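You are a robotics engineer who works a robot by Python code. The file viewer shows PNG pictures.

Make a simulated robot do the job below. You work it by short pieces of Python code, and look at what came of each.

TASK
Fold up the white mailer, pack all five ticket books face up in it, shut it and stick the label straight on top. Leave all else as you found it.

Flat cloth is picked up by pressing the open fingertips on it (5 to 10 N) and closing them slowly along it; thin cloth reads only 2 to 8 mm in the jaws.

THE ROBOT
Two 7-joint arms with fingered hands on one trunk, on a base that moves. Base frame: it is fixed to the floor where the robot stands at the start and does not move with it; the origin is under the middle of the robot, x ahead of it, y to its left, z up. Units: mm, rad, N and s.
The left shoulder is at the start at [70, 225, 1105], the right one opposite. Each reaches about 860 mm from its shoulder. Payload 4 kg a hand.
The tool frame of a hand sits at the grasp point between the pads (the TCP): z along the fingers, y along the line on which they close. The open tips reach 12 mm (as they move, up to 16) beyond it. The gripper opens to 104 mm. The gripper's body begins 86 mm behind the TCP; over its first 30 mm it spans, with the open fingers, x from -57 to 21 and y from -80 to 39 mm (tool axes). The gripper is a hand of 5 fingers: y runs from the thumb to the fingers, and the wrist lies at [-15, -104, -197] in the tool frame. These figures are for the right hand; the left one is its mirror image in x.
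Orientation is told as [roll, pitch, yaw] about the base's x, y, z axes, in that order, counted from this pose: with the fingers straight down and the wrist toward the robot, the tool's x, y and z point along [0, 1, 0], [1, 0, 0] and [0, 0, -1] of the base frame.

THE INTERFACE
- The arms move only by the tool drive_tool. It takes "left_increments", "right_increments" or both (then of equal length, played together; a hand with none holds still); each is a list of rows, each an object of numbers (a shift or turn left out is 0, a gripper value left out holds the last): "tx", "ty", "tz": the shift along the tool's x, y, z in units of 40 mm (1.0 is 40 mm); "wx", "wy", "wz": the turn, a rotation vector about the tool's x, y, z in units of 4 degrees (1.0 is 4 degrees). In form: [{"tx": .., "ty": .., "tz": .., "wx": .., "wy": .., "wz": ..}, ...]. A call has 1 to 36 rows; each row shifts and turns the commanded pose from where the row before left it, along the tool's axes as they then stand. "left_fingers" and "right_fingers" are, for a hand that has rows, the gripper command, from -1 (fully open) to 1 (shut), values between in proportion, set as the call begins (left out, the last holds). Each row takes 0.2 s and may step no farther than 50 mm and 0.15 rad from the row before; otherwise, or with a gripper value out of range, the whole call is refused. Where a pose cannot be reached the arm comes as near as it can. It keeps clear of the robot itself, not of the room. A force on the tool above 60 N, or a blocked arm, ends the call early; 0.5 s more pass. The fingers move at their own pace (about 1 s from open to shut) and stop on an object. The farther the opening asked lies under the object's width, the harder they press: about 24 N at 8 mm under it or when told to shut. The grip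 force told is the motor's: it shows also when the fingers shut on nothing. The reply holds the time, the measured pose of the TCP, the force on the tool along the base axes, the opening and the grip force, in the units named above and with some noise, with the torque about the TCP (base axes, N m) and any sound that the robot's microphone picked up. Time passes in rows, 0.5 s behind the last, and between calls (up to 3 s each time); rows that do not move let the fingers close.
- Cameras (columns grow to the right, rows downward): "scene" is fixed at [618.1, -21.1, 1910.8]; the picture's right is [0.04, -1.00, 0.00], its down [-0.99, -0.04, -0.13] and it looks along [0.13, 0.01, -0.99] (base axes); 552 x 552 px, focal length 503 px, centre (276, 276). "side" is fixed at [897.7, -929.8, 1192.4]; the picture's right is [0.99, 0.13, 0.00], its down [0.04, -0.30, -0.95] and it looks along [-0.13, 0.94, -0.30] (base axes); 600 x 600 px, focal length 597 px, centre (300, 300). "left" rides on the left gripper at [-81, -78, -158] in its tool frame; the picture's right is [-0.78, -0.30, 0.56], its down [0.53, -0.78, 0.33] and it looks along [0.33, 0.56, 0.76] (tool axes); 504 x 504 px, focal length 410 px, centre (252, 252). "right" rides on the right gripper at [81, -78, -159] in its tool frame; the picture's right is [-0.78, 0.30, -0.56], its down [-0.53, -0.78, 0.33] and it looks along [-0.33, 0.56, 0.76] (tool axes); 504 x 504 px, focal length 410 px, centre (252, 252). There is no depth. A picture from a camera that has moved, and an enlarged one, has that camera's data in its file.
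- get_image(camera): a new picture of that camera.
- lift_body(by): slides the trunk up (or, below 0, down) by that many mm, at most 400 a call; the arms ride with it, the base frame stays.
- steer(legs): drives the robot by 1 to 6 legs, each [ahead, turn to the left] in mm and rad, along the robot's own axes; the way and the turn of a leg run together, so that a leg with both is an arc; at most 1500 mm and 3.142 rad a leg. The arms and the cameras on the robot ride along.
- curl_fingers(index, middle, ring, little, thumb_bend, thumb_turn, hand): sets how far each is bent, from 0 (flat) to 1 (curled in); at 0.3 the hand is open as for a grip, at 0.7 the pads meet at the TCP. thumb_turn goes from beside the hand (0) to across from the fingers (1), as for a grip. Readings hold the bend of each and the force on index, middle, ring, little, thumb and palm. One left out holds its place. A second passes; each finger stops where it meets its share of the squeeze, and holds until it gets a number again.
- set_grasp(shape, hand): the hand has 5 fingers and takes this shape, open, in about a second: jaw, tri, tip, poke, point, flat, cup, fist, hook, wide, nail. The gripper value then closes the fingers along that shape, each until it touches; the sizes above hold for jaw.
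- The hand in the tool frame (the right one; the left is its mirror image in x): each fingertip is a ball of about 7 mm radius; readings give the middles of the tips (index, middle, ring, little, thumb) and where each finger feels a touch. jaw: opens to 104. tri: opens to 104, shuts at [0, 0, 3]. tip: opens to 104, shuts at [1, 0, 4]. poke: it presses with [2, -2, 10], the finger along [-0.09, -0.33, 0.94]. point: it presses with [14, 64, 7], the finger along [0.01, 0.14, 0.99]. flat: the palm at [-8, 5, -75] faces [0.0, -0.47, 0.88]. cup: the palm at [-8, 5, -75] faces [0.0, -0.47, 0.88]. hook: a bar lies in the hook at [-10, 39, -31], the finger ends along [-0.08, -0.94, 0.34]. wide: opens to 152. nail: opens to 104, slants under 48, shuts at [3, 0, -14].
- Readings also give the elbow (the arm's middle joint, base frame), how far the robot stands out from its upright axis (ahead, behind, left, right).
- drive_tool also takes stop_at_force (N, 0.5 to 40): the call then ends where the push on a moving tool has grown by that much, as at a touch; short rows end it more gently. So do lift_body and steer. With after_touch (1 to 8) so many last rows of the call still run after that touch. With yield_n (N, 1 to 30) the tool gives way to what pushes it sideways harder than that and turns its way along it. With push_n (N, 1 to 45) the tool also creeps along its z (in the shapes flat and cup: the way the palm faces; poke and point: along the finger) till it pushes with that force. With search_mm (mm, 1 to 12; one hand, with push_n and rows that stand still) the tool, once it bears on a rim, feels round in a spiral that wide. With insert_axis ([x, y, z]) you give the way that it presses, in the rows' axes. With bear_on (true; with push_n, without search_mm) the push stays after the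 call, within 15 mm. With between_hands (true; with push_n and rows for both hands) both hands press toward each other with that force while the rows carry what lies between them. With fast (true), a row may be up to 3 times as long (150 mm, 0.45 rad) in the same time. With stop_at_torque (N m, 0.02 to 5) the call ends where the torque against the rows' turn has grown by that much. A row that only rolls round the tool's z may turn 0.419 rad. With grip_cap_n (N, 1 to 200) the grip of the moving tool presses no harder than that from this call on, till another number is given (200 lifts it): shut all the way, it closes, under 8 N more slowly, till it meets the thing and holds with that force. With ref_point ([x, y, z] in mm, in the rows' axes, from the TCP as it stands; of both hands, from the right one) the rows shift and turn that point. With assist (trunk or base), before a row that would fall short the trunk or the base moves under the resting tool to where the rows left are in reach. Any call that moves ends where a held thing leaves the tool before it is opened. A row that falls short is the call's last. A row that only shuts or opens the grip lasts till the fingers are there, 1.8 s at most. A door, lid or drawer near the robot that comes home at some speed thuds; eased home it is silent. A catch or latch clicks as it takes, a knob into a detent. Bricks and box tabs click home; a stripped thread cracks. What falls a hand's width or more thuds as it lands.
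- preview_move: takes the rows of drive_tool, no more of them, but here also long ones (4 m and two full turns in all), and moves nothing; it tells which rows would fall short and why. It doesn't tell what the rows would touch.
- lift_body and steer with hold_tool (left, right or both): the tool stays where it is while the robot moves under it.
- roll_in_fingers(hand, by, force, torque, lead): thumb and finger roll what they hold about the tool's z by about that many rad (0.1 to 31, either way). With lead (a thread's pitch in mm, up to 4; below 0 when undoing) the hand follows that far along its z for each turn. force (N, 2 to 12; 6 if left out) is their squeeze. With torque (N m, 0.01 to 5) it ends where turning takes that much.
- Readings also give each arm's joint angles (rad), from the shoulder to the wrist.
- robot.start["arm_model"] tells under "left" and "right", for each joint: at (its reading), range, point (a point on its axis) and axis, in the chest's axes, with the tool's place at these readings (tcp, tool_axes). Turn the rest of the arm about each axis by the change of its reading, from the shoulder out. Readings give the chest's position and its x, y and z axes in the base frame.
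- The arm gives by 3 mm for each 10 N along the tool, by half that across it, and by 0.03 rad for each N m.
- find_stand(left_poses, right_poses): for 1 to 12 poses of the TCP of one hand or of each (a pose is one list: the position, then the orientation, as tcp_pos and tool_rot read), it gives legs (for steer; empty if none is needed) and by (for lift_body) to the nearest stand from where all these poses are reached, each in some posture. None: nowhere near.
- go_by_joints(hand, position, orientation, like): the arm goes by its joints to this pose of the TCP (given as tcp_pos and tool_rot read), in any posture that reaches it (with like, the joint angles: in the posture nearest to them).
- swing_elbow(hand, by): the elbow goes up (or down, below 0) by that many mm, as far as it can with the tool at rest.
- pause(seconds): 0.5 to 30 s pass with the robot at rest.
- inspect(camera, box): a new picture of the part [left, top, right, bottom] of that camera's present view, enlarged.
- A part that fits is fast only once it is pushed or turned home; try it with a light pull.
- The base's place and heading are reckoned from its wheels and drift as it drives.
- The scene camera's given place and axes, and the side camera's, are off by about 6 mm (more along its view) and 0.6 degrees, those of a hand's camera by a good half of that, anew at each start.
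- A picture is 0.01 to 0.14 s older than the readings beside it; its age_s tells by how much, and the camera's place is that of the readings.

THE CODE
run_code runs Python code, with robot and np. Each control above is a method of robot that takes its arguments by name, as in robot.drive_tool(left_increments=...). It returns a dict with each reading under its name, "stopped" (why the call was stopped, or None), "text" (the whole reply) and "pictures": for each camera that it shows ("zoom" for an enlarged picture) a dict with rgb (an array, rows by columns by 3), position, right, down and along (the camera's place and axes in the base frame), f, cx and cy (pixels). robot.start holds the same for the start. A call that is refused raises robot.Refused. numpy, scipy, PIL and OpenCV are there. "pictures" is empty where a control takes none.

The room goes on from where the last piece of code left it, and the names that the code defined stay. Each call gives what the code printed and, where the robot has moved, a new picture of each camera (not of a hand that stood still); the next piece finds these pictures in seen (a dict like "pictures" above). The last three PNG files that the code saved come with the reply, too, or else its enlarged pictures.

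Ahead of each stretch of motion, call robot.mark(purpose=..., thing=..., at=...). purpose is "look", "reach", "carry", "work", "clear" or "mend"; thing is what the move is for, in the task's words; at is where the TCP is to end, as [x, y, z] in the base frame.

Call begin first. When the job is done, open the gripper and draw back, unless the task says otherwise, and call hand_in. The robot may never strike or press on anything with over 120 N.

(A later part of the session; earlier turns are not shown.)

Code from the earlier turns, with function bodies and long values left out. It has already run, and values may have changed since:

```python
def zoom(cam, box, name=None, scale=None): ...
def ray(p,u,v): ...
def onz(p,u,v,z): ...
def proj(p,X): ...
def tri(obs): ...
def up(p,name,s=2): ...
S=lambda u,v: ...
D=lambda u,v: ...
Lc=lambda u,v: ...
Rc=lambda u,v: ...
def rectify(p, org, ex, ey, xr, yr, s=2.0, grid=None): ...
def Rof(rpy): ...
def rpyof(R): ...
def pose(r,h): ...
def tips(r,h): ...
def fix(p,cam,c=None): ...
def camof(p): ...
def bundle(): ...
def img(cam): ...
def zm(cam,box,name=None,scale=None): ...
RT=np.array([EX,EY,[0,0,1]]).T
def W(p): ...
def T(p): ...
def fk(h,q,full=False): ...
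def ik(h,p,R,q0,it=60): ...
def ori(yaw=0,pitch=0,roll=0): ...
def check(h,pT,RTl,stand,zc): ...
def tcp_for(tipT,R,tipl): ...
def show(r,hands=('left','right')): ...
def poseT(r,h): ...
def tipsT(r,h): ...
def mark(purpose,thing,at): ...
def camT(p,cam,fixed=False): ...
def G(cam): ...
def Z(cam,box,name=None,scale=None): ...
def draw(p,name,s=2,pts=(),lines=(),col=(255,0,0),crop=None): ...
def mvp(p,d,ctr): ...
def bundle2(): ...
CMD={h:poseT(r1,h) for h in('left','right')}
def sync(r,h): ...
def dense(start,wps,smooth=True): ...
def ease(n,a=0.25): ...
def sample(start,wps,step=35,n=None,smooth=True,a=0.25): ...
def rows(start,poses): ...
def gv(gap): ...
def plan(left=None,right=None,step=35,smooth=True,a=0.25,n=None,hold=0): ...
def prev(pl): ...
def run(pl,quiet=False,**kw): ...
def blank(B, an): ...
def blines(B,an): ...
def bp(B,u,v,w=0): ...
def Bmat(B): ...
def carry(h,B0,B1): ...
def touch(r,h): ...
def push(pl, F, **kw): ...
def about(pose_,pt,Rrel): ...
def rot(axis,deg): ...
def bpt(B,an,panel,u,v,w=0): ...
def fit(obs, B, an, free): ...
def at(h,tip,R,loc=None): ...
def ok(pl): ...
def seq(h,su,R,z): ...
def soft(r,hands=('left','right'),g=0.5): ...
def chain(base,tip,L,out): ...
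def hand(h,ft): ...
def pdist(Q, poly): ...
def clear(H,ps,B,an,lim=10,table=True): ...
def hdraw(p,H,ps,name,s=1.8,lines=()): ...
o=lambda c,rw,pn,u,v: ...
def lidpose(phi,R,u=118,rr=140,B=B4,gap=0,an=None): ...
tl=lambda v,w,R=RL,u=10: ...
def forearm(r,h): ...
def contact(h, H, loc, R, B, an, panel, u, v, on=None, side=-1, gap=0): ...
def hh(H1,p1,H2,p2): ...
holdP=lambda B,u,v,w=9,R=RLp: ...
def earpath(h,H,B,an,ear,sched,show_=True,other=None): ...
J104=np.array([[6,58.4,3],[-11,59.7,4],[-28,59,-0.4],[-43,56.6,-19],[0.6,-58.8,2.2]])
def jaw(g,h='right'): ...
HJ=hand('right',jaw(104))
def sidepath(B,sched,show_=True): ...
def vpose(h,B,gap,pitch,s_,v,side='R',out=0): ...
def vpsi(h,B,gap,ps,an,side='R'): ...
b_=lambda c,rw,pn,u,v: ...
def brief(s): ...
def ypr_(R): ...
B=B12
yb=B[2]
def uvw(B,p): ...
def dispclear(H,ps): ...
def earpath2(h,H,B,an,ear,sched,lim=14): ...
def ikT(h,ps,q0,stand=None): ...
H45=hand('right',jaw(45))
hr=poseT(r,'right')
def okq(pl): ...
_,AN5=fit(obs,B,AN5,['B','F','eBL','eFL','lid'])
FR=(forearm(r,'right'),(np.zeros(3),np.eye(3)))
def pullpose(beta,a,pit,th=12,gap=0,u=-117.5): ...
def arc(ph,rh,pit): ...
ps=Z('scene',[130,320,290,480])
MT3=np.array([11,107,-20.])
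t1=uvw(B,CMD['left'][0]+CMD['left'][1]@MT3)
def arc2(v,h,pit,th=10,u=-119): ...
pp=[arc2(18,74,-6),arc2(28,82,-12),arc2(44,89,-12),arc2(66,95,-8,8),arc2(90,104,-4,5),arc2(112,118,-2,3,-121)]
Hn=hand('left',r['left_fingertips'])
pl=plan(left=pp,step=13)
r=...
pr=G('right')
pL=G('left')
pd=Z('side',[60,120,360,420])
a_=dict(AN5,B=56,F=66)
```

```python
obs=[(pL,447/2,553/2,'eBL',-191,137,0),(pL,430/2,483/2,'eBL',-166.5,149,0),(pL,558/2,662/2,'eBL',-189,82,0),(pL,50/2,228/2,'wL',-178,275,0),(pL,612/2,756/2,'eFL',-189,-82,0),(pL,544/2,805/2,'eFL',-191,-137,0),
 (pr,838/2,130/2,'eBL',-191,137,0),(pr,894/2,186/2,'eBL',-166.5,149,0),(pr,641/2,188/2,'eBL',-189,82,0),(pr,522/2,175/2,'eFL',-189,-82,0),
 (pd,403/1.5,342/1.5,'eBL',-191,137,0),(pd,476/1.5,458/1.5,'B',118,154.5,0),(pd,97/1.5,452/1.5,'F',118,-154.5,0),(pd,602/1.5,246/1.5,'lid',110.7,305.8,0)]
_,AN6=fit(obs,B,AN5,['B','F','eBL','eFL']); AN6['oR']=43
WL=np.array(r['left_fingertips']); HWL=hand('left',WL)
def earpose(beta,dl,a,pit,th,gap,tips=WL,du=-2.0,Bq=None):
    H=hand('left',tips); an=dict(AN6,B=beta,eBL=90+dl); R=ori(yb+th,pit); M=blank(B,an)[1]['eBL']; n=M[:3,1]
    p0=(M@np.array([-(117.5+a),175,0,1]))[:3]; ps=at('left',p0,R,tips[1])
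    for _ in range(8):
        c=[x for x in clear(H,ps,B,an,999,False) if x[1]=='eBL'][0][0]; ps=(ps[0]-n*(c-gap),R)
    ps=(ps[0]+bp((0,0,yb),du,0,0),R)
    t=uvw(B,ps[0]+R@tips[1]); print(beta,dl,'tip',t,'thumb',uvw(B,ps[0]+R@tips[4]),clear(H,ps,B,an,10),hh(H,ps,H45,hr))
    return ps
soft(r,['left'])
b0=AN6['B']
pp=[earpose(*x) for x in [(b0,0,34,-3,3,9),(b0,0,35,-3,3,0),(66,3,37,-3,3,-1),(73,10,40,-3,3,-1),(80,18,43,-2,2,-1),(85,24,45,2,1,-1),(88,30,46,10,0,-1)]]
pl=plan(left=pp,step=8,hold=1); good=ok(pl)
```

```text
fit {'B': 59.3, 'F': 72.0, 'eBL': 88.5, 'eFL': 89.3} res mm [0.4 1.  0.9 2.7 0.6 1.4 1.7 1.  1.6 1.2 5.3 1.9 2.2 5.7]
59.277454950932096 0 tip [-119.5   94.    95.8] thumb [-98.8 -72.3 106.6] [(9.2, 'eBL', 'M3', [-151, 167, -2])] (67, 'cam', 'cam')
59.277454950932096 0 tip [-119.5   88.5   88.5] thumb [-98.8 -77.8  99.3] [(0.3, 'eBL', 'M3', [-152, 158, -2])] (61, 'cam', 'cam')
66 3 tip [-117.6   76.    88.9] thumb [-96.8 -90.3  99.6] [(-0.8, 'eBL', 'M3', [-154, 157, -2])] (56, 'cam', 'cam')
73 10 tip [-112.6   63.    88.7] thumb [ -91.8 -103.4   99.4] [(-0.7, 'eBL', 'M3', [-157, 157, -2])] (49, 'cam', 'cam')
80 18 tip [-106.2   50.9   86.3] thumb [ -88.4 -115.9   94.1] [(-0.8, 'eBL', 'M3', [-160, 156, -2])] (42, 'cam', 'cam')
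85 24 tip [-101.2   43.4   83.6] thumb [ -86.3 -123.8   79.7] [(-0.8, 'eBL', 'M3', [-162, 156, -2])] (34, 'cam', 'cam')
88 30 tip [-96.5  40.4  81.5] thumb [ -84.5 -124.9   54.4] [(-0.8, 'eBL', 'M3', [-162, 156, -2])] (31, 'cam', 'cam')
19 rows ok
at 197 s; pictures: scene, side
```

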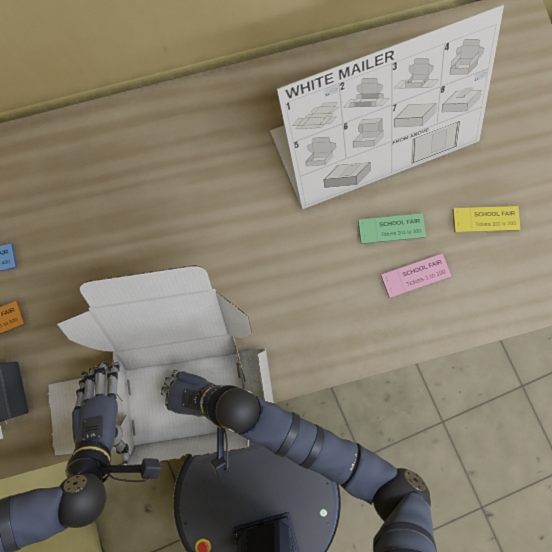

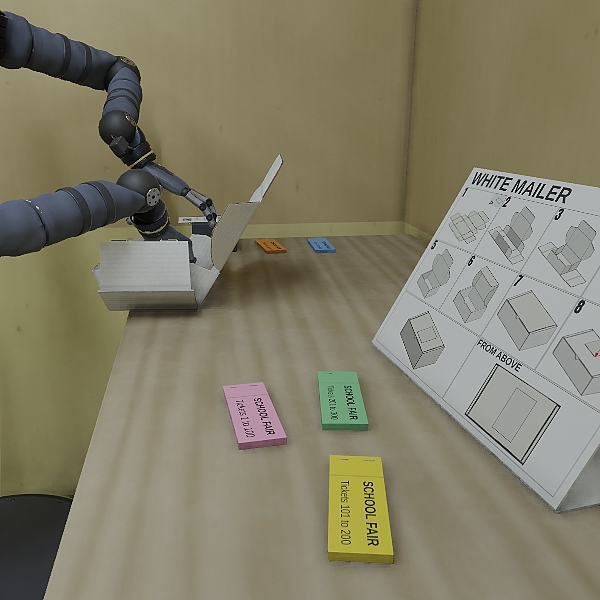

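```python
pp=[(p_[0]+bp((0,0,yb),-0.5,0,0),p_[1]) for p_ in pp]
pl=plan(left=pp,step=8,hold=1)
mark('work','white mailer, back wall',pp[-1][0]); r=run(pl); touch(r,'left'); print(uvw(B,tipsT(r,'left'))); show(r,['right'])
a_=dict(AN6,B=88,eBL=120)
pL=G('left'); pd=Z('side',[60,100,320,340]); pr=G('right')
draw(pL,'s0.png',1.8,lines=blines(B,a_)); draw(pd,'s2.png',1.4,lines=blines(B,a_)); draw(pr,'s1.png',1.8,lines=blines(B,a_))
```

```text
L t=200.7 p[-90.6  26.7  55.2] ypr[-6.7 10.4 -0. ] F[-0.  -1.   2.9] gap 151.6 ff[0.0, 0.1, 1.6, 0.0, 1.8, 0.0] q[1.09, 0.67, -2.12, 2.21, -0.13, -1.42, 1.93] elb[-400.8  -44.5  353.5]
  > left joints allow a turn about the tool's z of: [1.396, -1.222]
   off [ 1.6 -1.3  1.4] [ 0.4 -0.   0.2]
  touch [None, None, [-4.0, 4.1, 5.4], None, [2.9, 31.8, -16.0]] tips [[-6.3, 83.5, -15.0], [10.9, 82.9, -13.6], [27.2, 83.8, -17.4], [45.1, 77.5, -37.5], [-0.3, -84.3, -15.2]]
[[ -78.4   39.5   85. ]
 [ -95.6   39.1   83.5]
 [-111.9   39.2   87.4]
 [-129.8   29.3  106. ]
 [ -83.7 -125.6   55. ]]
R t=200.7 p[13.1 57.6 15.3] ypr[67.9  0.1 -0.2] F[ 0.4 -0.  11.4] gap 44.2 ff[3.5, 0.0, 0.1, 0.0, 7.9, 0.0] q[0.29, 0.35, -0.82, 1.76, -2.46, 1.09, 2.75] elb[ 340.5 -184.3  191.3]
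  > left joints allow a turn about the tool's z of: [1.396, -1.222]
at 201 s; pictures: scene, left, side, s0.png, s2.png, s1.png
```

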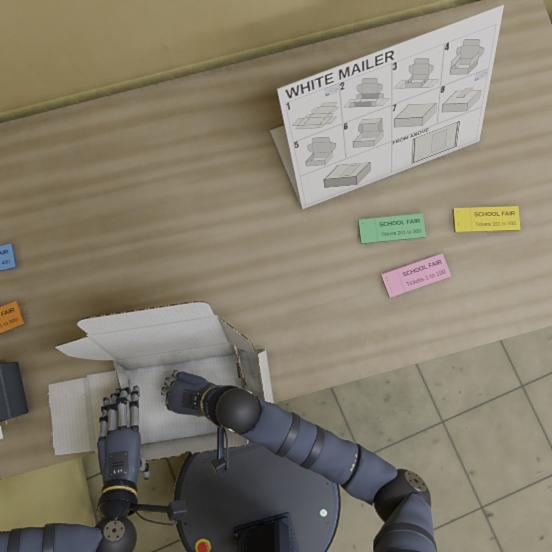

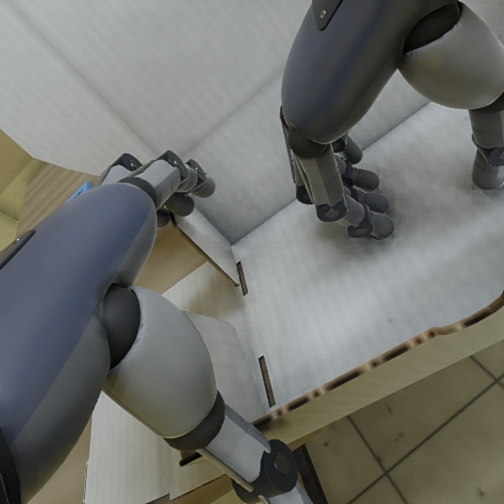

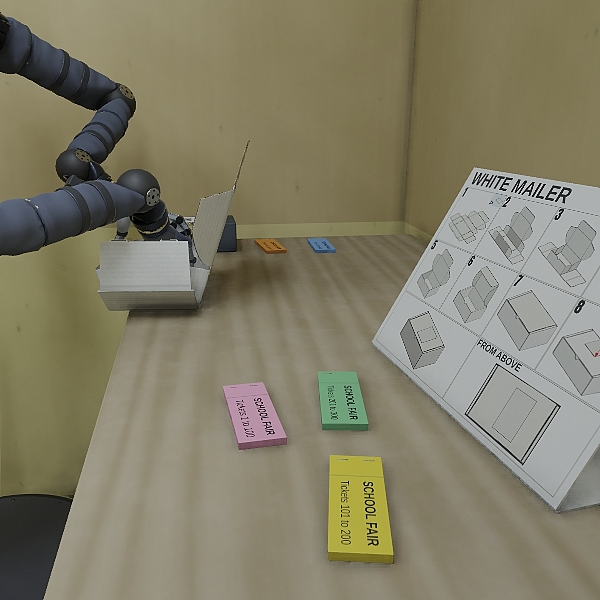

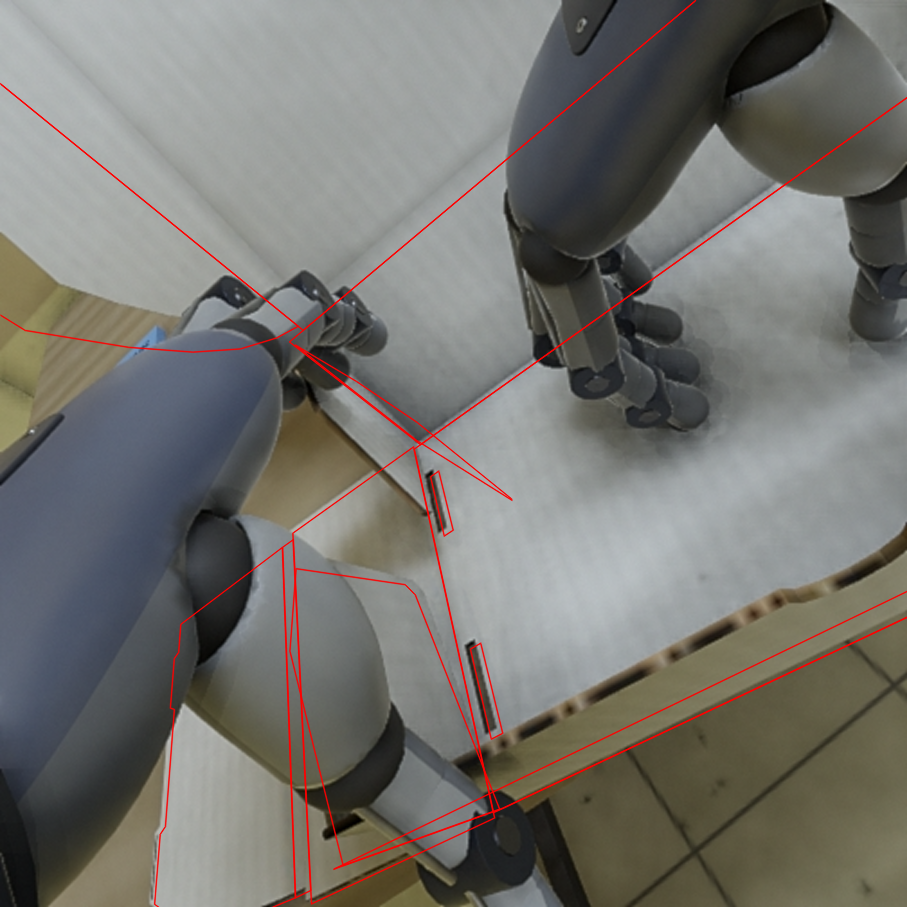

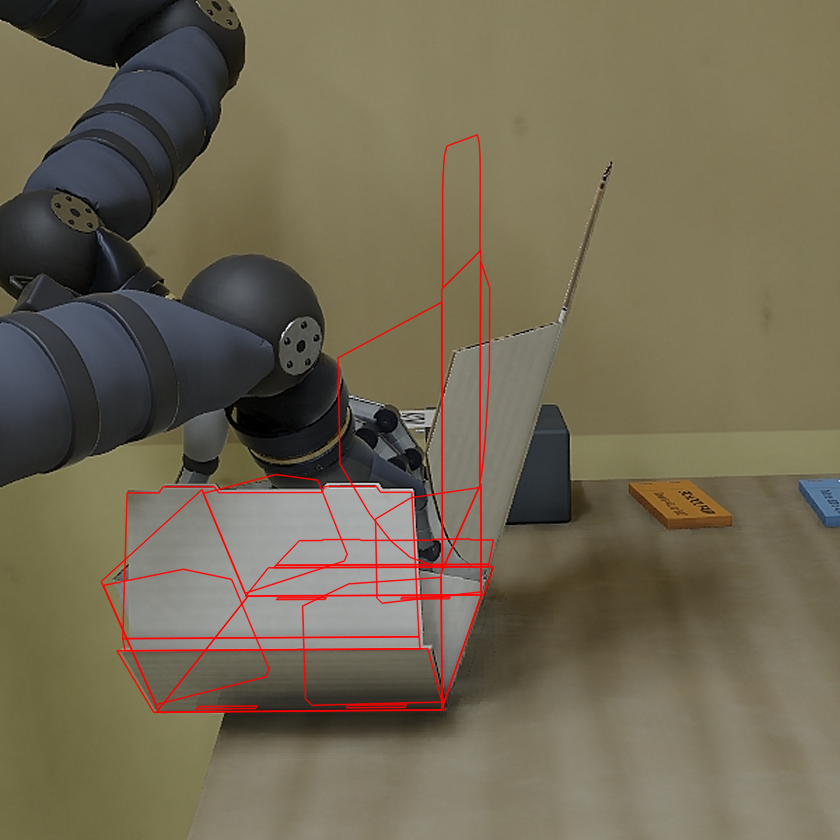

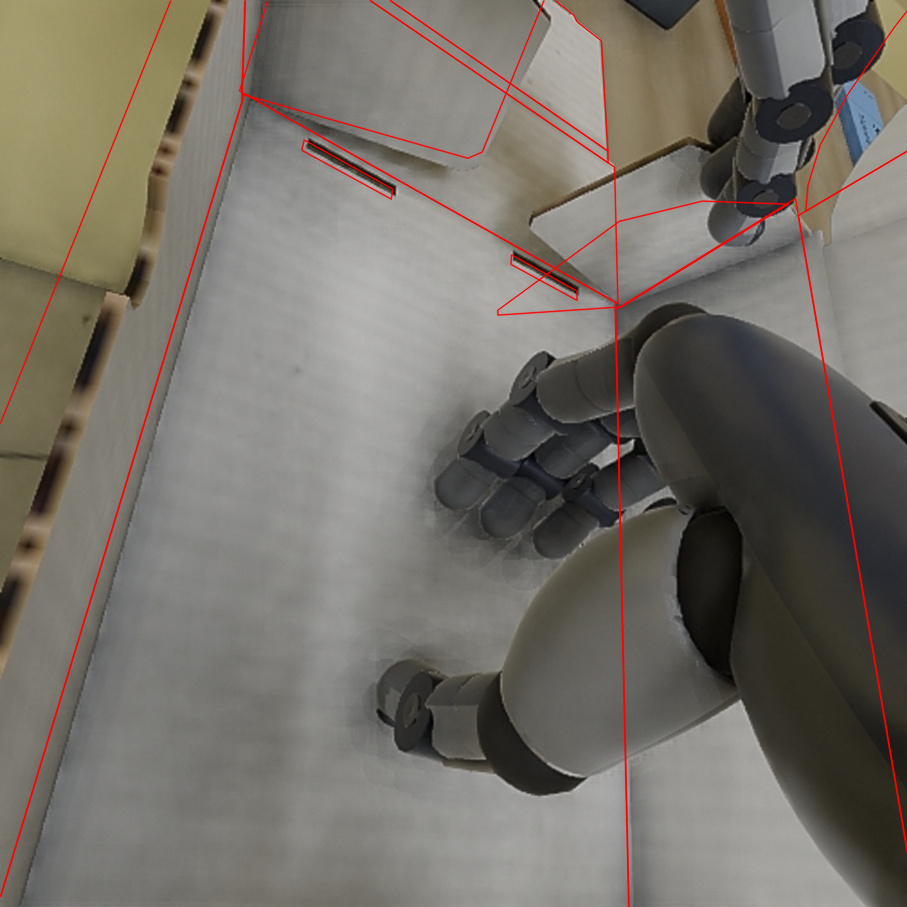

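```python
obs=[(pr,696/1.8,140/1.8,'eBL',-191,137,0),(pr,531/1.8,219/1.8,'eBL',-189,82,0),(pL,428/1.8,513/1.8,'eBL',-189,82,0),(pL,311/1.8,398/1.8,'eBL',-191,137,0),
 (pd,485/1.4,580/1.4,'B',118,154.5,0),(pd,562/1.4,318/1.4,'lid',110.7,305.8,0),(pr,470/1.8,170/1.8,'eFL',-189,-82,0),(pL,417/1.8,588/1.8,'eFL',-189,-82,0),(pL,325/1.8,834/1.8,'F',-118,-154.5,0),(pd,113/1.4,580/1.4,'F',118,-154.5,0)]
_,AN7=fit(obs,B,AN6,['B','F','eBL','eFL'])
hp=poseT(r,'left'); Hn=hand('left',r['left_fingertips']); print(clear(Hn,hp,B,AN7,8))
M=blank(B,AN7)[1]['eBL']; print('tips in ear frame',[np.round((np.linalg.inv(M)@np.r_[t,1])[:3]+[117.5,-77.5,0],1).tolist() for t in tipsT(r,'left')[:4]])
pz=Z('left',[130,130,260,310]); draw(pz,'s0.png',1.7,lines=blines(B,AN7),pts=tipsT(r,'left'))
pz2=Z('right',[340,20,490,170]); draw(pz2,'s1.png',1.7,lines=blines(B,AN7),pts=tipsT(r,'left'))
pz3=Z('scene',[85,355,165,435]); draw(pz3,'s2.png',1.5,lines=blines(B,AN7),pts=tipsT(r,'left'))
```

```text
fit {'B': 70.9, 'F': 76.9, 'eBL': 100.0, 'eFL': 88.8} res mm [0.7 0.4 1.2 4.2 1.2 5.  0.5 1.9 0.6 1. ]
[(-1.0, 'eBL', 'R3', [-182, 146, -6])]
tips in ear frame [[-69.0, 66.5, 27.6], [-65.9, 64.9, 10.6], [-64.2, 68.7, -5.6], [-76.4, 83.1, -25.9]]
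at 201 s; pictures: s0.png, s1.png, s2.png
```

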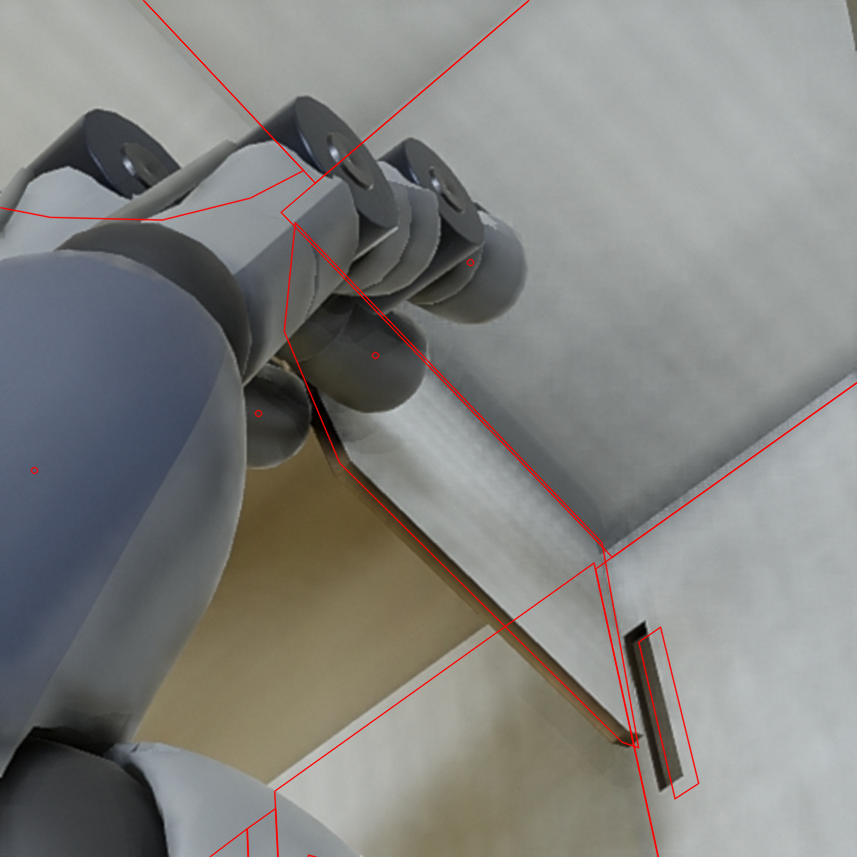

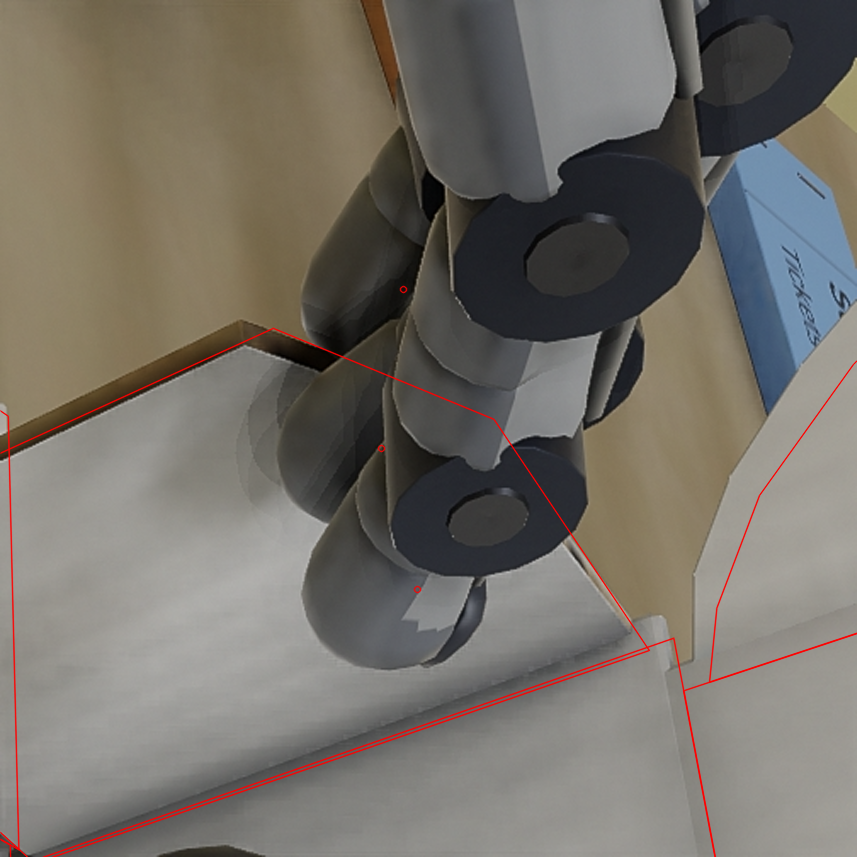

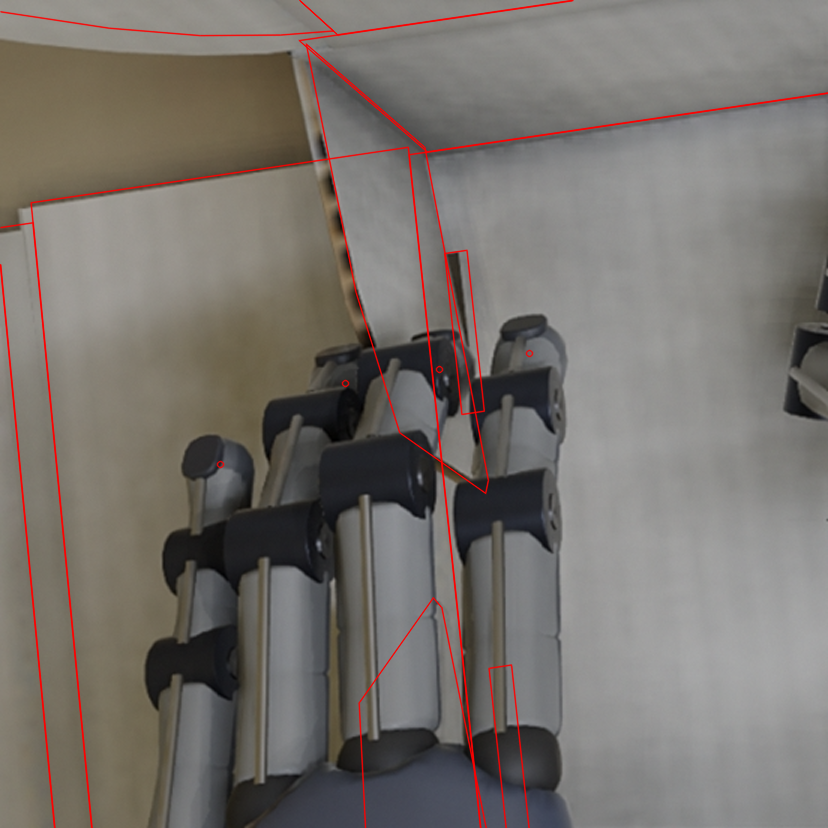

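```python
TL=np.array(r['left_fingertips']); RTIP=TL[2]; HWL=hand('left',TL); THC=TL[4]+[2.9,31.8,-16.0]
tc=uvw(B,CMD['left'][0]+CMD['left'][1]@RTIP); tm=uvw(B,tipsT(r,'left')[2]); print('cmd',tc,'meas',tm)
def ringpose(u,v,h,th,pit,roll=0): return at('left',bp(B,u,v,h),ori(yb+th,pit,roll),RTIP)
# arc of the contact, ear at 98 deg
M0=blank(B,AN7)[1]['eBL']; loc=np.linalg.inv(M0)@np.r_[tipsT(r,'left')[2],1]
for be,e in[(71,100),(78,99),(85,98),(91.4,97)]:
    print(be,uvw(B,(blank(B,dict(AN7,B=be,eBL=e))[1]['eBL']@loc)[:3]))
AN8=dict(AN7,B=91.4,eBL=97,F=88,oR=43,eFR=82,eBR=84)
for th,pit in[(12,4),(25,4),(32,4),(38,4)]:
    ps=ringpose(-115,14,70,th,pit); print(th,'thumb tip',uvw(B,ps[0]+ps[1]@TL[4]),'contact',uvw(B,ps[0]+ps[1]@THC),'cam',uvw(B,ps[0]+ps[1]@np.array([-92,-88,-172])),'wrist',ps[0]+ps[1]@np.array([15,-104,-197]),hh(HWL,ps,H45,hr),clear(HWL,ps,B,AN8,6))
    print('     ',[hh(HWL,ps,hand('right',jaw(g)),vpose('right',B,g,p_,s_,19)) for g,p_,s_ in[(104,54,54),(56,42,54),(56,15,50),(56,-5,48),(20,-5,30)]],ikT('left',ps,np.array(r['left_joint angles']))[:4:3])
```

```text
cmd [-113.3   40.7   85.4] meas [-111.9   39.2   87.4]
71 [-111.9   39.1   87.3]
78 [-113.    28.9   82. ]
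85 [-114.1   19.3   75.5]
91.4 [-115.2   11.4   68.6]
12 thumb tip [ -53.3 -144.2   56.1] contact [ -62.5 -114.8   74.3] cam [  39.5 -139.4  212.2] wrist [ -84.6 -114.1  236.1] (-2, 'cam', 'cam') [(-1.4, 'eBL', 'R3', [-179, 148, -5])]
      [(122, 'palm', 'I3'), (136, 'I1', 'I3'), (117, 'I1', 'M2'), (89, 'cam', 'cam'), (105, 'cam', 'cam')] (array([-0. ,  0.5, -0.9,  2.2, -0.4, -1.5,  1.1]), np.float64(0.3146196279710751))
25 thumb tip [ -19.3 -126.2   56.1] contact [-34.8 -99.7  74.3] cam [  70.  -100.7  212.2] wrist [ -40.8 -102.3  236.1] (-28, 'cam', 'cam') [(-1.4, 'eBL', 'R3', [-179, 148, -5])]
      [(91, 'cam', 'I2'), (100, 'cam', 'I1'), (90, 'cam', 'palm'), (47, 'cam', 'cam'), (63, 'cam', 'cam')] (array([-0.2,  0.1, -0.7,  2.1, -0.6, -1.5,  1. ]), np.float64(0.40738747896503913))
32 thumb tip [  -2.9 -113.5   56.1] contact [-21.6 -89.1  74.3] cam [ 82.6 -77.3 212.2] wrist [-18.7 -91.9 236.1] (-14, 'cam', 'cam') [(-1.4, 'eBL', 'R3', [-179, 148, -5])]
      [(69, 'cam', 'I1'), (78, 'cam', 'I1'), (67, 'cam', 'palm'), (31, 'cam', 'cam'), (47, 'cam', 'cam')] (array([-0.2,  0. , -0.7,  2. , -0.7, -1.5,  1. ]), np.float64(0.42224392980319414))
38 thumb tip [   9.8 -101.1   56.1] contact [-11.3 -78.8  74.3] cam [ 91.1 -56.2 212.2] wrist [ -0.8 -80.9 236.1] (-20, 'cam', 'wrist') [(-1.4, 'eBL', 'R3', [-179, 148, -5])]
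      [(50, 'cam', 'I1'), (60, 'cam', 'I1'), (50, 'cam', 'palm'), (24, 'cam', 'cam'), (40, 'cam', 'cam')] (array([-0.2, -0. , -0.7,  2. , -0.8, -1.6,  1.1]), np.float64(0.3536705879230867))
at 201 s; pictures: none, as the robot has not moved
```

```python
pp=[ringpose(-114.2,30.2,79.8,0,8.5),ringpose(-115.2,20.6,73,0.5,7),ringpose(-116.2,12.6,65.2,1,5.5)]
print([hh(HWL,p_,H45,hr) for p_ in pp])
pl=plan(left=pp,step=5,hold=2)
if ok(pl):
    mark('work','white mailer, back wall',pp[-1][0]); r=run(pl,stop_at_force=9); touch(r,'left'); print(uvw(B,tipsT(r,'left'))); show(r,['right'])
a_=dict(AN8,F=72)
pL=G('left'); pd=Z('side',[60,100,320,340]); pz2=Z('right',[240,0,490,200])
draw(pL,'s0.png',1.8,lines=blines(B,a_)); draw(pd,'s2.png',1.4,lines=blines(B,a_)); draw(pz2,'s1.png',1.7,lines=blines(B,a_))
```

```text
[(36, 'cam', 'cam'), (38, 'cam', 'cam'), (39, 'cam', 'cam')]
10 rows ok
L t=203.0 p[-96.6  -1.3  43. ] ypr[-5.9  6.8  0.1] F[ 0.5 -2.3  5.5] gap 151.6 ff[0.0, 0.1, 6.1, 0.1, 0.0, 0.1] q[1.06, 0.68, -2.14, 2.23, -0.11, -1.44, 1.94] elb[-399.2  -53.6  345.3]
  > left joints allow a turn about the tool's z of: [1.396, -0.873]
   off [0.7 0.1 3.2] [ 1.3 -0.   0.1]
  touch [None, None, [-1.0, 5.1, 4.8], None, None] tips [[-6.3, 83.5, -15.0], [10.9, 82.9, -13.6], [26.5, 85.2, -17.2], [45.1, 77.5, -37.5], [0.2, -83.6, -15.2]]
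[[ -82.1   12.8   67.8]
 [ -99.3   12.    66.4]
 [-114.9   13.6   70.2]
 [-133.3    3.2   89.5]
 [ -85.6 -153.3   48.2]]
R t=203.0 p[13.1 57.4 15.3] ypr[67.9  0.2 -0.2] F[ 0.3 -0.1 11.8] gap 44.2 ff[3.1, 0.0, 0.0, 0.0, 7.9, 0.0] q[0.29, 0.35, -0.82, 1.76, -2.46, 1.09, 2.75] elb[ 343.  -180.8  190.7]
  > left joints allow a turn about the tool's z of: [1.396, -0.873]
at 203 s; pictures: scene, left, side, s0.png, s2.png, s1.png
```

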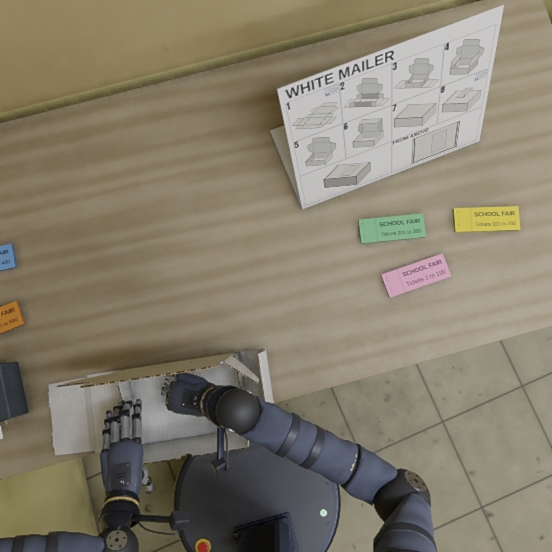

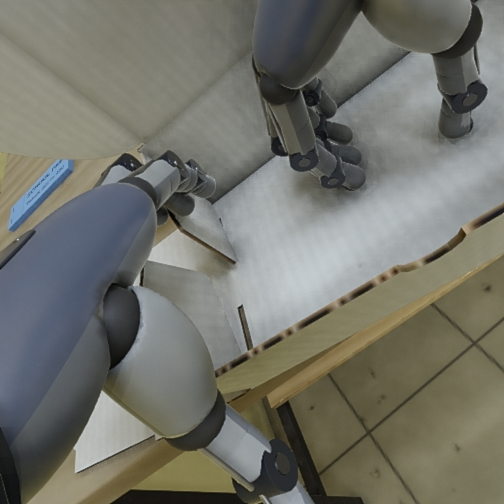

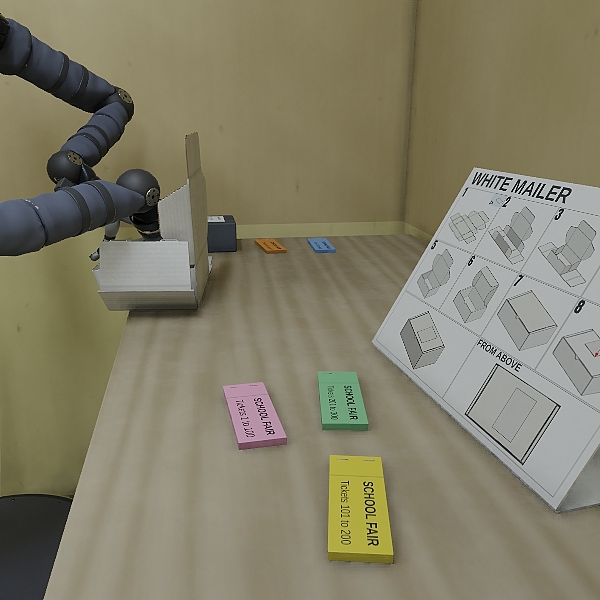

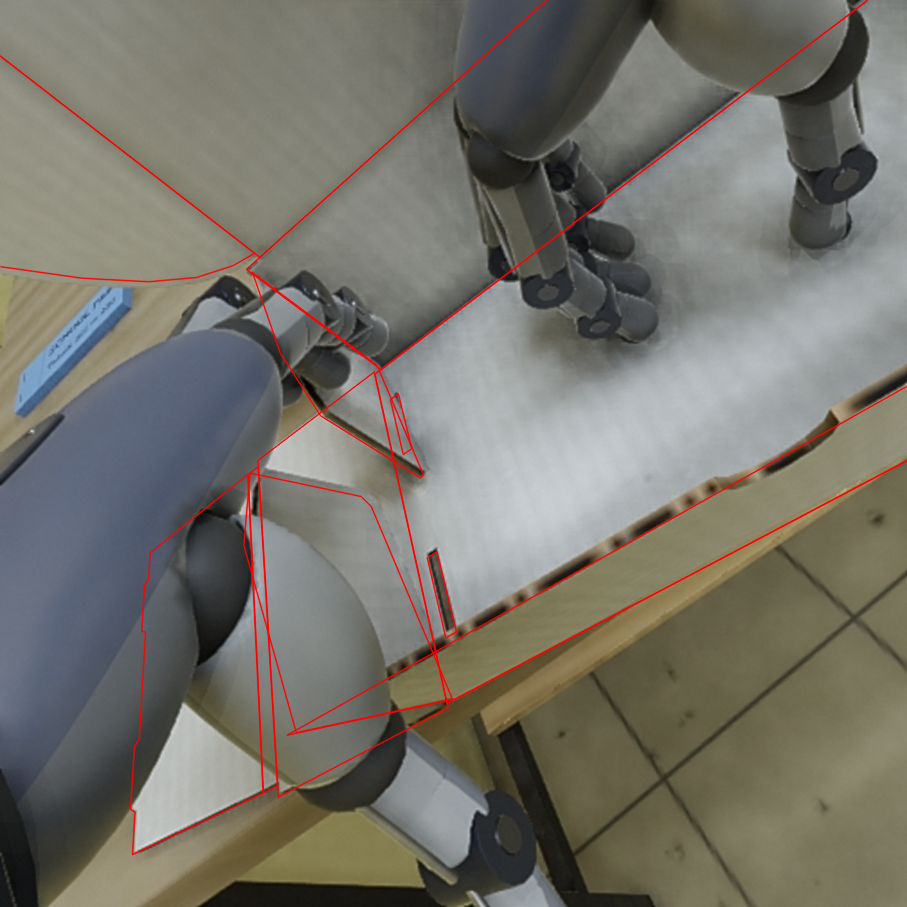

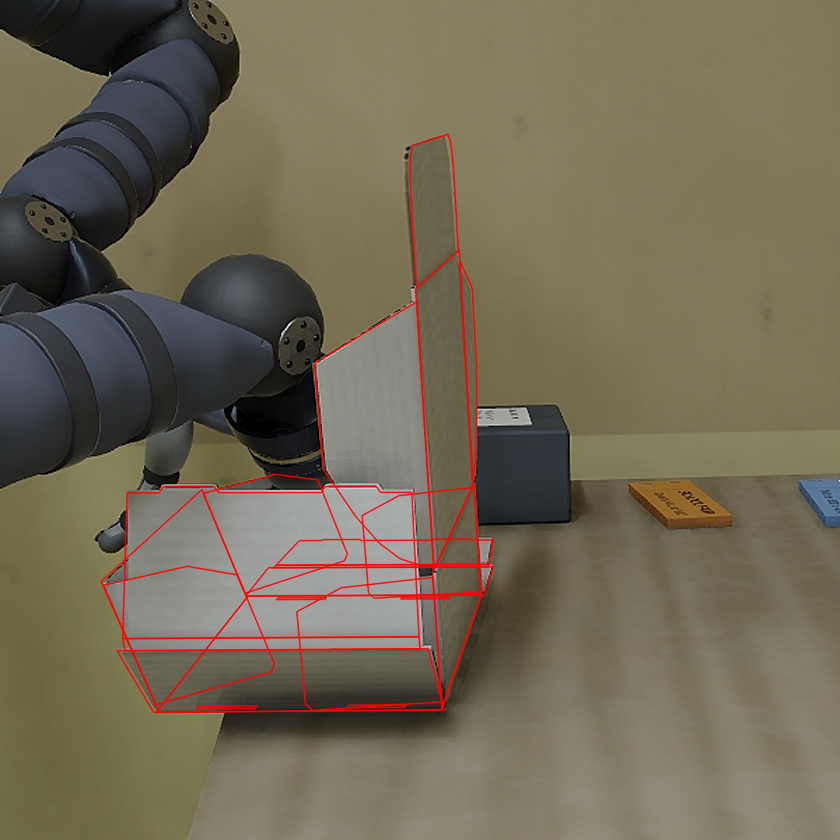

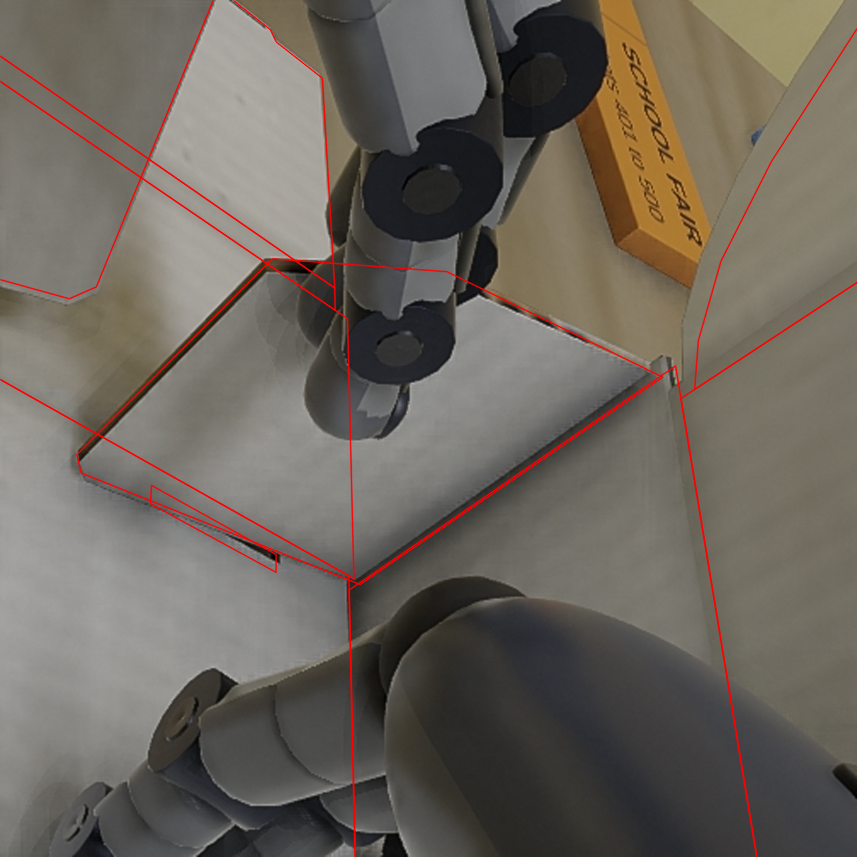

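```python
AN8=dict(AN8,F=72,oR=43,iR=65)
hl=poseT(r,'left'); HWL=hand('left',r['left_fingertips'])
def wingmax(H,ps,an):
    for w in range(44,-30,-1):
        c=[x for x in clear(H,ps,B,dict(an,wR=w),0.01,False) if x[1]=='wR']
        if not c: return w,last if w<44 else None
        last=c[0][2:]
def flappose(g,s_,v,yr,pit,gap=0,an=None,G_=104,show_=True):
    an=dict(an or AN8,oR=g); H=hand('right',jaw(G_)); R=ori(yb+yr,pit)
    ps=contact('right',H,jaw(G_)[4],R,B,an,'oR',121.7+s_,v,on=['oR','rR'],gap=gap)
    if show_:
        w=wingmax(H,ps,an); print(g,'thumb',uvw(B,ps[0]+R@jaw(G_)[4]),'wing',w,[c for c in clear(H,ps,B,dict(an,wR=w[0]),12) if c[1]!='wR'],hh(HWL,hl,H,ps)[0])
    return ps
for yr in (90,96):
  for v in (14,20):
    print('yaw',yr,'v',v)
    for g,s_,pit,gp in[(43,62,54,5),(55,60,54,0),(70,57,54,0),(88,54,54,0)]: flappose(g,s_,v,yr,pit,gp)
```

```text
yaw 90 v 14
43 thumb [176.9  14.   33.2] wing (4, ('L1', [178, 218, 8])) [(-2.0, 'iR', 'I1', [287, 5, -1]), (5.0, 'oR', 'T3', [184, 14, -14]), (9.8, 'rR', 'T3', [182, 14, -11])] 175
55 thumb [163.9  14.   45.2] wing (2, ('L1', [179, 227, 10])) [(0.0, 'oR', 'T3', [182, 14, -10]), (2.5, 'iR', 'I2', [291, 6, -4]), (8.0, 'rR', 'T3', [181, 14, -7]), (9.3, 'lid', 'L3', [113, 227, 17])] 163
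70 thumb [150.1  14.   51.8] wing (1, ('palm', [186, 227, 11])) [(-0.0, 'oR', 'T3', [179, 14, -10]), (7.7, 'iR', 'I3', [294, 8, -7]), (8.0, 'lid', 'L2', [114, 239, 16]), (11.9, 'rR', 'T3', [177, 14, -5])] 152
88 thumb [133.1  14.   55.1] wing (-1, ('palm', [169, 230, 14])) [(-0.5, 'eBR', 'T3', [181, 133, -9]), (-0.0, 'oR', 'T3', [176, 14, -9]), (6.5, 'lid', 'L2', [107, 243, 15])] 136
yaw 90 v 20
43 thumb [176.9  20.   33.2] wing (-2, ('L1', [176, 218, 9])) [(-2.0, 'iR', 'I1', [287, 11, -1]), (5.0, 'oR', 'T3', [184, 20, -14]), (9.8, 'rR', 'T3', [182, 20, -11]), (11.5, 'lid', 'L3', [126, 215, 11])] 176
55 thumb [163.9  20.   45.2] wing (-3, ('L1', [178, 227, 9])) [(-0.0, 'oR', 'T3', [182, 20, -10]), (2.5, 'iR', 'I2', [291, 12, -4]), (3.5, 'lid', 'L3', [113, 227, 11]), (8.0, 'rR', 'T3', [181, 20, -7])] 165
70 thumb [150.1  20.   51.8] wing (-4, ('palm', [185, 227, 12])) [(-0.0, 'oR', 'T3', [179, 20, -9]), (2.1, 'lid', 'L2', [114, 239, 10]), (7.7, 'iR', 'I3', [294, 14, -7]), (11.9, 'rR', 'T3', [177, 20, -5])] 153
88 thumb [133.1  20.   55.1] wing (-7, ('palm', [168, 230, 14])) [(-0.0, 'oR', 'T3', [176, 20, -9]), (0.1, 'eBR', 'T3', [175, 133, -10]), (0.5, 'lid', 'L2', [107, 243, 9])] 138
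yaw 96 v 14
43 thumb [176.9  14.   33.2] wing (3, ('L1', [180, 217, 8])) [(-2.1, 'iR', 'I1', [287, 3, -2]), (5.0, 'oR', 'T3', [184, 14, -14]), (9.8, 'rR', 'T3', [182, 14, -11])] 174
55 thumb [163.9  14.   45.2] wing (0, ('L0', [181, 225, 9])) [(0.0, 'oR', 'T3', [182, 14, -10]), (2.4, 'iR', 'I2', [290, 3, -5]), (8.0, 'rR', 'T3', [181, 14, -7])] 163
70 thumb [150.1  14.   51.8] wing (-3, ('palm', [180, 227, 13])) [(-0.0, 'oR', 'T3', [179, 14, -10]), (7.4, 'iR', 'I3', [293, 2, -8]), (11.6, 'lid', 'L2', [120, 240, 18]), (11.9, 'rR', 'T3', [177, 14, -5])] 151
88 thumb [133.1  14.   55.1] wing (-5, ('palm', [163, 230, 14])) [(-0.5, 'eBR', 'T3', [181, 133, -9]), (-0.0, 'oR', 'T3', [176, 14, -9]), (7.5, 'lid', 'L1', [113, 244, 16])] 135
yaw 96 v 20
43 thumb [176.9  20.   33.2] wing (-2, ('L1', [179, 217, 8])) [(-2.1, 'iR', 'I1', [287, 9, -2]), (5.0, 'oR', 'T3', [184, 20, -14]), (9.8, 'rR', 'T3', [182, 20, -11])] 175
55 thumb [163.9  20.   45.2] wing (-5, ('L0', [181, 225, 10])) [(-0.0, 'oR', 'T3', [182, 20, -10]), (2.4, 'iR', 'I2', [290, 9, -5]), (8.0, 'rR', 'T3', [181, 20, -7]), (8.2, 'lid', 'L3', [116, 230, 15])] 164
70 thumb [150.1  20.   51.8] wing (-8, ('palm', [180, 227, 13])) [(0.0, 'oR', 'T3', [179, 20, -10]), (5.7, 'lid', 'L2', [109, 239, 14]), (7.4, 'iR', 'I3', [293, 8, -8]), (11.9, 'rR', 'T3', [177, 20, -5])] 152
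88 thumb [133.1  20.   55.1] wing (-11, ('palm', [162, 230, 14])) [(-0.0, 'oR', 'T3', [176, 20, -9]), (0.1, 'eBR', 'T3', [175, 133, -10]), (1.5, 'lid', 'L1', [113, 244, 10])] 137
at 203 s; pictures: none, as the robot has not moved
```

```python
for g,s_,pit,gp in[(43,68,62,6),(55,65,61,0),(70,61,59,0),(88,56,56,0)]: flappose(g,s_,17,95,pit,gp)
print('sideways')
for v,yr in[(-36,86),(-24,88),(-10,91),(4,93),(17,95)]: flappose(43,68,v,yr,62,6)
A0=flappose(43,68,-36,86,62,6,show_=False); A1=flappose(43,68,17,95,62,6,show_=False)
w1=[(bp(B,20,-2,50),ori(68,0)),(bp(B,40,-14,120),ori(68,4)),(bp(B,100,-26,168),ori(70,14)),(bp(B,152,-34,172),ori(73,28))]
w2=[at('right',bp(B,212,-37,108),ori(76,43),J104[4]),at('right',bp(B,204,-37,56),ori(78,56),J104[4]),A0]
p1=plan(right=w1,step=30)
for ps in p1['right']: print(uvw(B,ps[0]),[c for c in clear(H45,ps,B,AN8,16)],hh(HWL,hl,H45,ps))
p2=sample(w1[-1],w2,28)
for ps in p2: print(uvw(B,ps[0]),[c for c in clear(HJ,ps,B,AN8,16)],hh(HWL,hl,HJ,ps)[0])
print(okq({'right':p1['right']+p2+sample(A0,[A1],25)}))
```

```text
43 thumb [182.   17.   36.5] wing (2, ('L1', [179, 226, 8])) [(2.7, 'iR', 'I2', [291, 7, 1]), (6.0, 'oR', 'T3', [190, 17, -16]), (8.1, 'rR', 'T3', [183, 17, -9])] 192
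55 thumb [166.8  17.   49.3] wing (0, ('L1', [176, 234, 9])) [(-0.0, 'oR', 'T3', [187, 17, -10]), (5.3, 'rR', 'T3', [183, 17, -2]), (9.0, 'iR', 'I2', [296, 7, -6])] 180
70 thumb [151.5  17.   55.6] wing (-3, ('L0', [178, 233, 9])) [(-0.0, 'oR', 'T3', [183, 17, -9]), (8.5, 'rR', 'T3', [180, 17, 0]), (8.6, 'lid', 'L3', [114, 244, 16])] 163
88 thumb [133.1  17.   57.1] wing (-7, ('palm', [167, 231, 14])) [(-0.1, 'eBR', 'T3', [178, 135, -9]), (0.0, 'oR', 'T3', [178, 17, -10]), (5.3, 'lid', 'L1', [118, 246, 13])] 140
sideways
43 thumb [182.  -36.   36.5] wing (44, None) [(0.0, 'iR', 'I2', [290, -42, -6]), (6.0, 'oR', 'T3', [190, -36, -16]), (8.1, 'rR', 'T3', [183, -36, -9])] 158
43 thumb [182.  -24.   36.5] wing (42, ('L2', [185, 228, 3])) [(0.1, 'iR', 'I2', [291, -30, 2]), (6.0, 'oR', 'T3', [190, -24, -16]), (8.1, 'rR', 'T3', [183, -24, -9])] 165
43 thumb [182.  -10.   36.5] wing (27, ('L2', [182, 227, 7])) [(2.7, 'iR', 'I2', [289, -18, -7]), (6.0, 'oR', 'T3', [190, -10, -16]), (8.1, 'rR', 'T3', [183, -10, -9])] 173
43 thumb [182.    4.   36.5] wing (14, ('L1', [184, 226, 6])) [(2.8, 'iR', 'I2', [289, -5, -7]), (6.0, 'oR', 'T3', [190, 4, -15]), (8.1, 'rR', 'T3', [183, 4, -9])] 183
43 thumb [182.   17.   36.5] wing (2, ('L1', [179, 226, 8])) [(2.7, 'iR', 'I2', [291, 7, 1]), (6.0, 'oR', 'T3', [190, 17, -16]), (8.1, 'rR', 'T3', [183, 17, -9])] 192
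[18.3  1.1 20.7] [(6.7, 'bot', 'T3', [48, -7, 16]), (9.0, 'wR', 'wrist', [177, 295, 53]), (9.7, 'table', 'T3'), (13.2, 'B', 'L1', [-5, 144, 22]), (14.1, 'lid', 'L1', [0, 150, 23])] (41, 'cam', 'cam')
[19.4 -1.  42.1] [(14.9, 'lid', 'L1', [-4, 165, 24]), (15.9, 'B', 'L2', [-5, 155, 24])] (40, 'cam', 'cam')
[22.6 -4.6 68.9] [] (45, 'I1', 'I1')
[29.8 -9.1 95.8] [] (56, 'I1', 'I2')
[ 39.6 -13.8 119.3] [] (68, 'I1', 'I2')
[ 55.6 -18.3 140.6] [] (89, 'I1', 'I2')
[ 78.6 -22.4 159.3] [] (115, 'palm', 'I2')
[101.9 -26.3 168.3] [] (124, 'cam', 'I1')
[124.  -29.9 170.7] [(13.9, 'iR', 'T3', [306, -36, -3])] (132, 'cam', 'I2')
[142.  -32.6 171.8] [(15.6, 'iR', 'T3', [300, -38, -19])] (140, 'cam', 'I2')
[152. -34. 172.] [] (145, 'cam', 'I2')
[158.8 -32.9 168.9] [] 141
[167.9 -31.7 158.9] [(14.1, 'wR', 'L3', [178, 290, 17])] 148
[171.4 -31.4 144.9] [(6.1, 'wR', 'L3', [185, 279, 11])] 153
[172.8 -33.  121.4] [(8.3, 'wR', 'L3', [187, 255, 13])] 158
[170.  -33.7  99.7] [(7.7, 'iR', 'I2', [299, -39, -2]), (10.0, 'wR', 'L3', [190, 235, 13]), (12.6, 'oR', 'T3', [210, -37, -18]), (12.6, 'rR', 'T3', [199, -37, -22])] 162
[156.4 -33.6  89.5] [(0.0, 'iR', 'I2', [290, -42, -6]), (6.0, 'oR', 'T3', [190, -36, -16]), (8.1, 'rR', 'T3', [183, -36, -9]), (10.6, 'wR', 'L3', [189, 227, 15])] 158
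(True, 'every row is in reach')
at 203 s; pictures: scene, side
```

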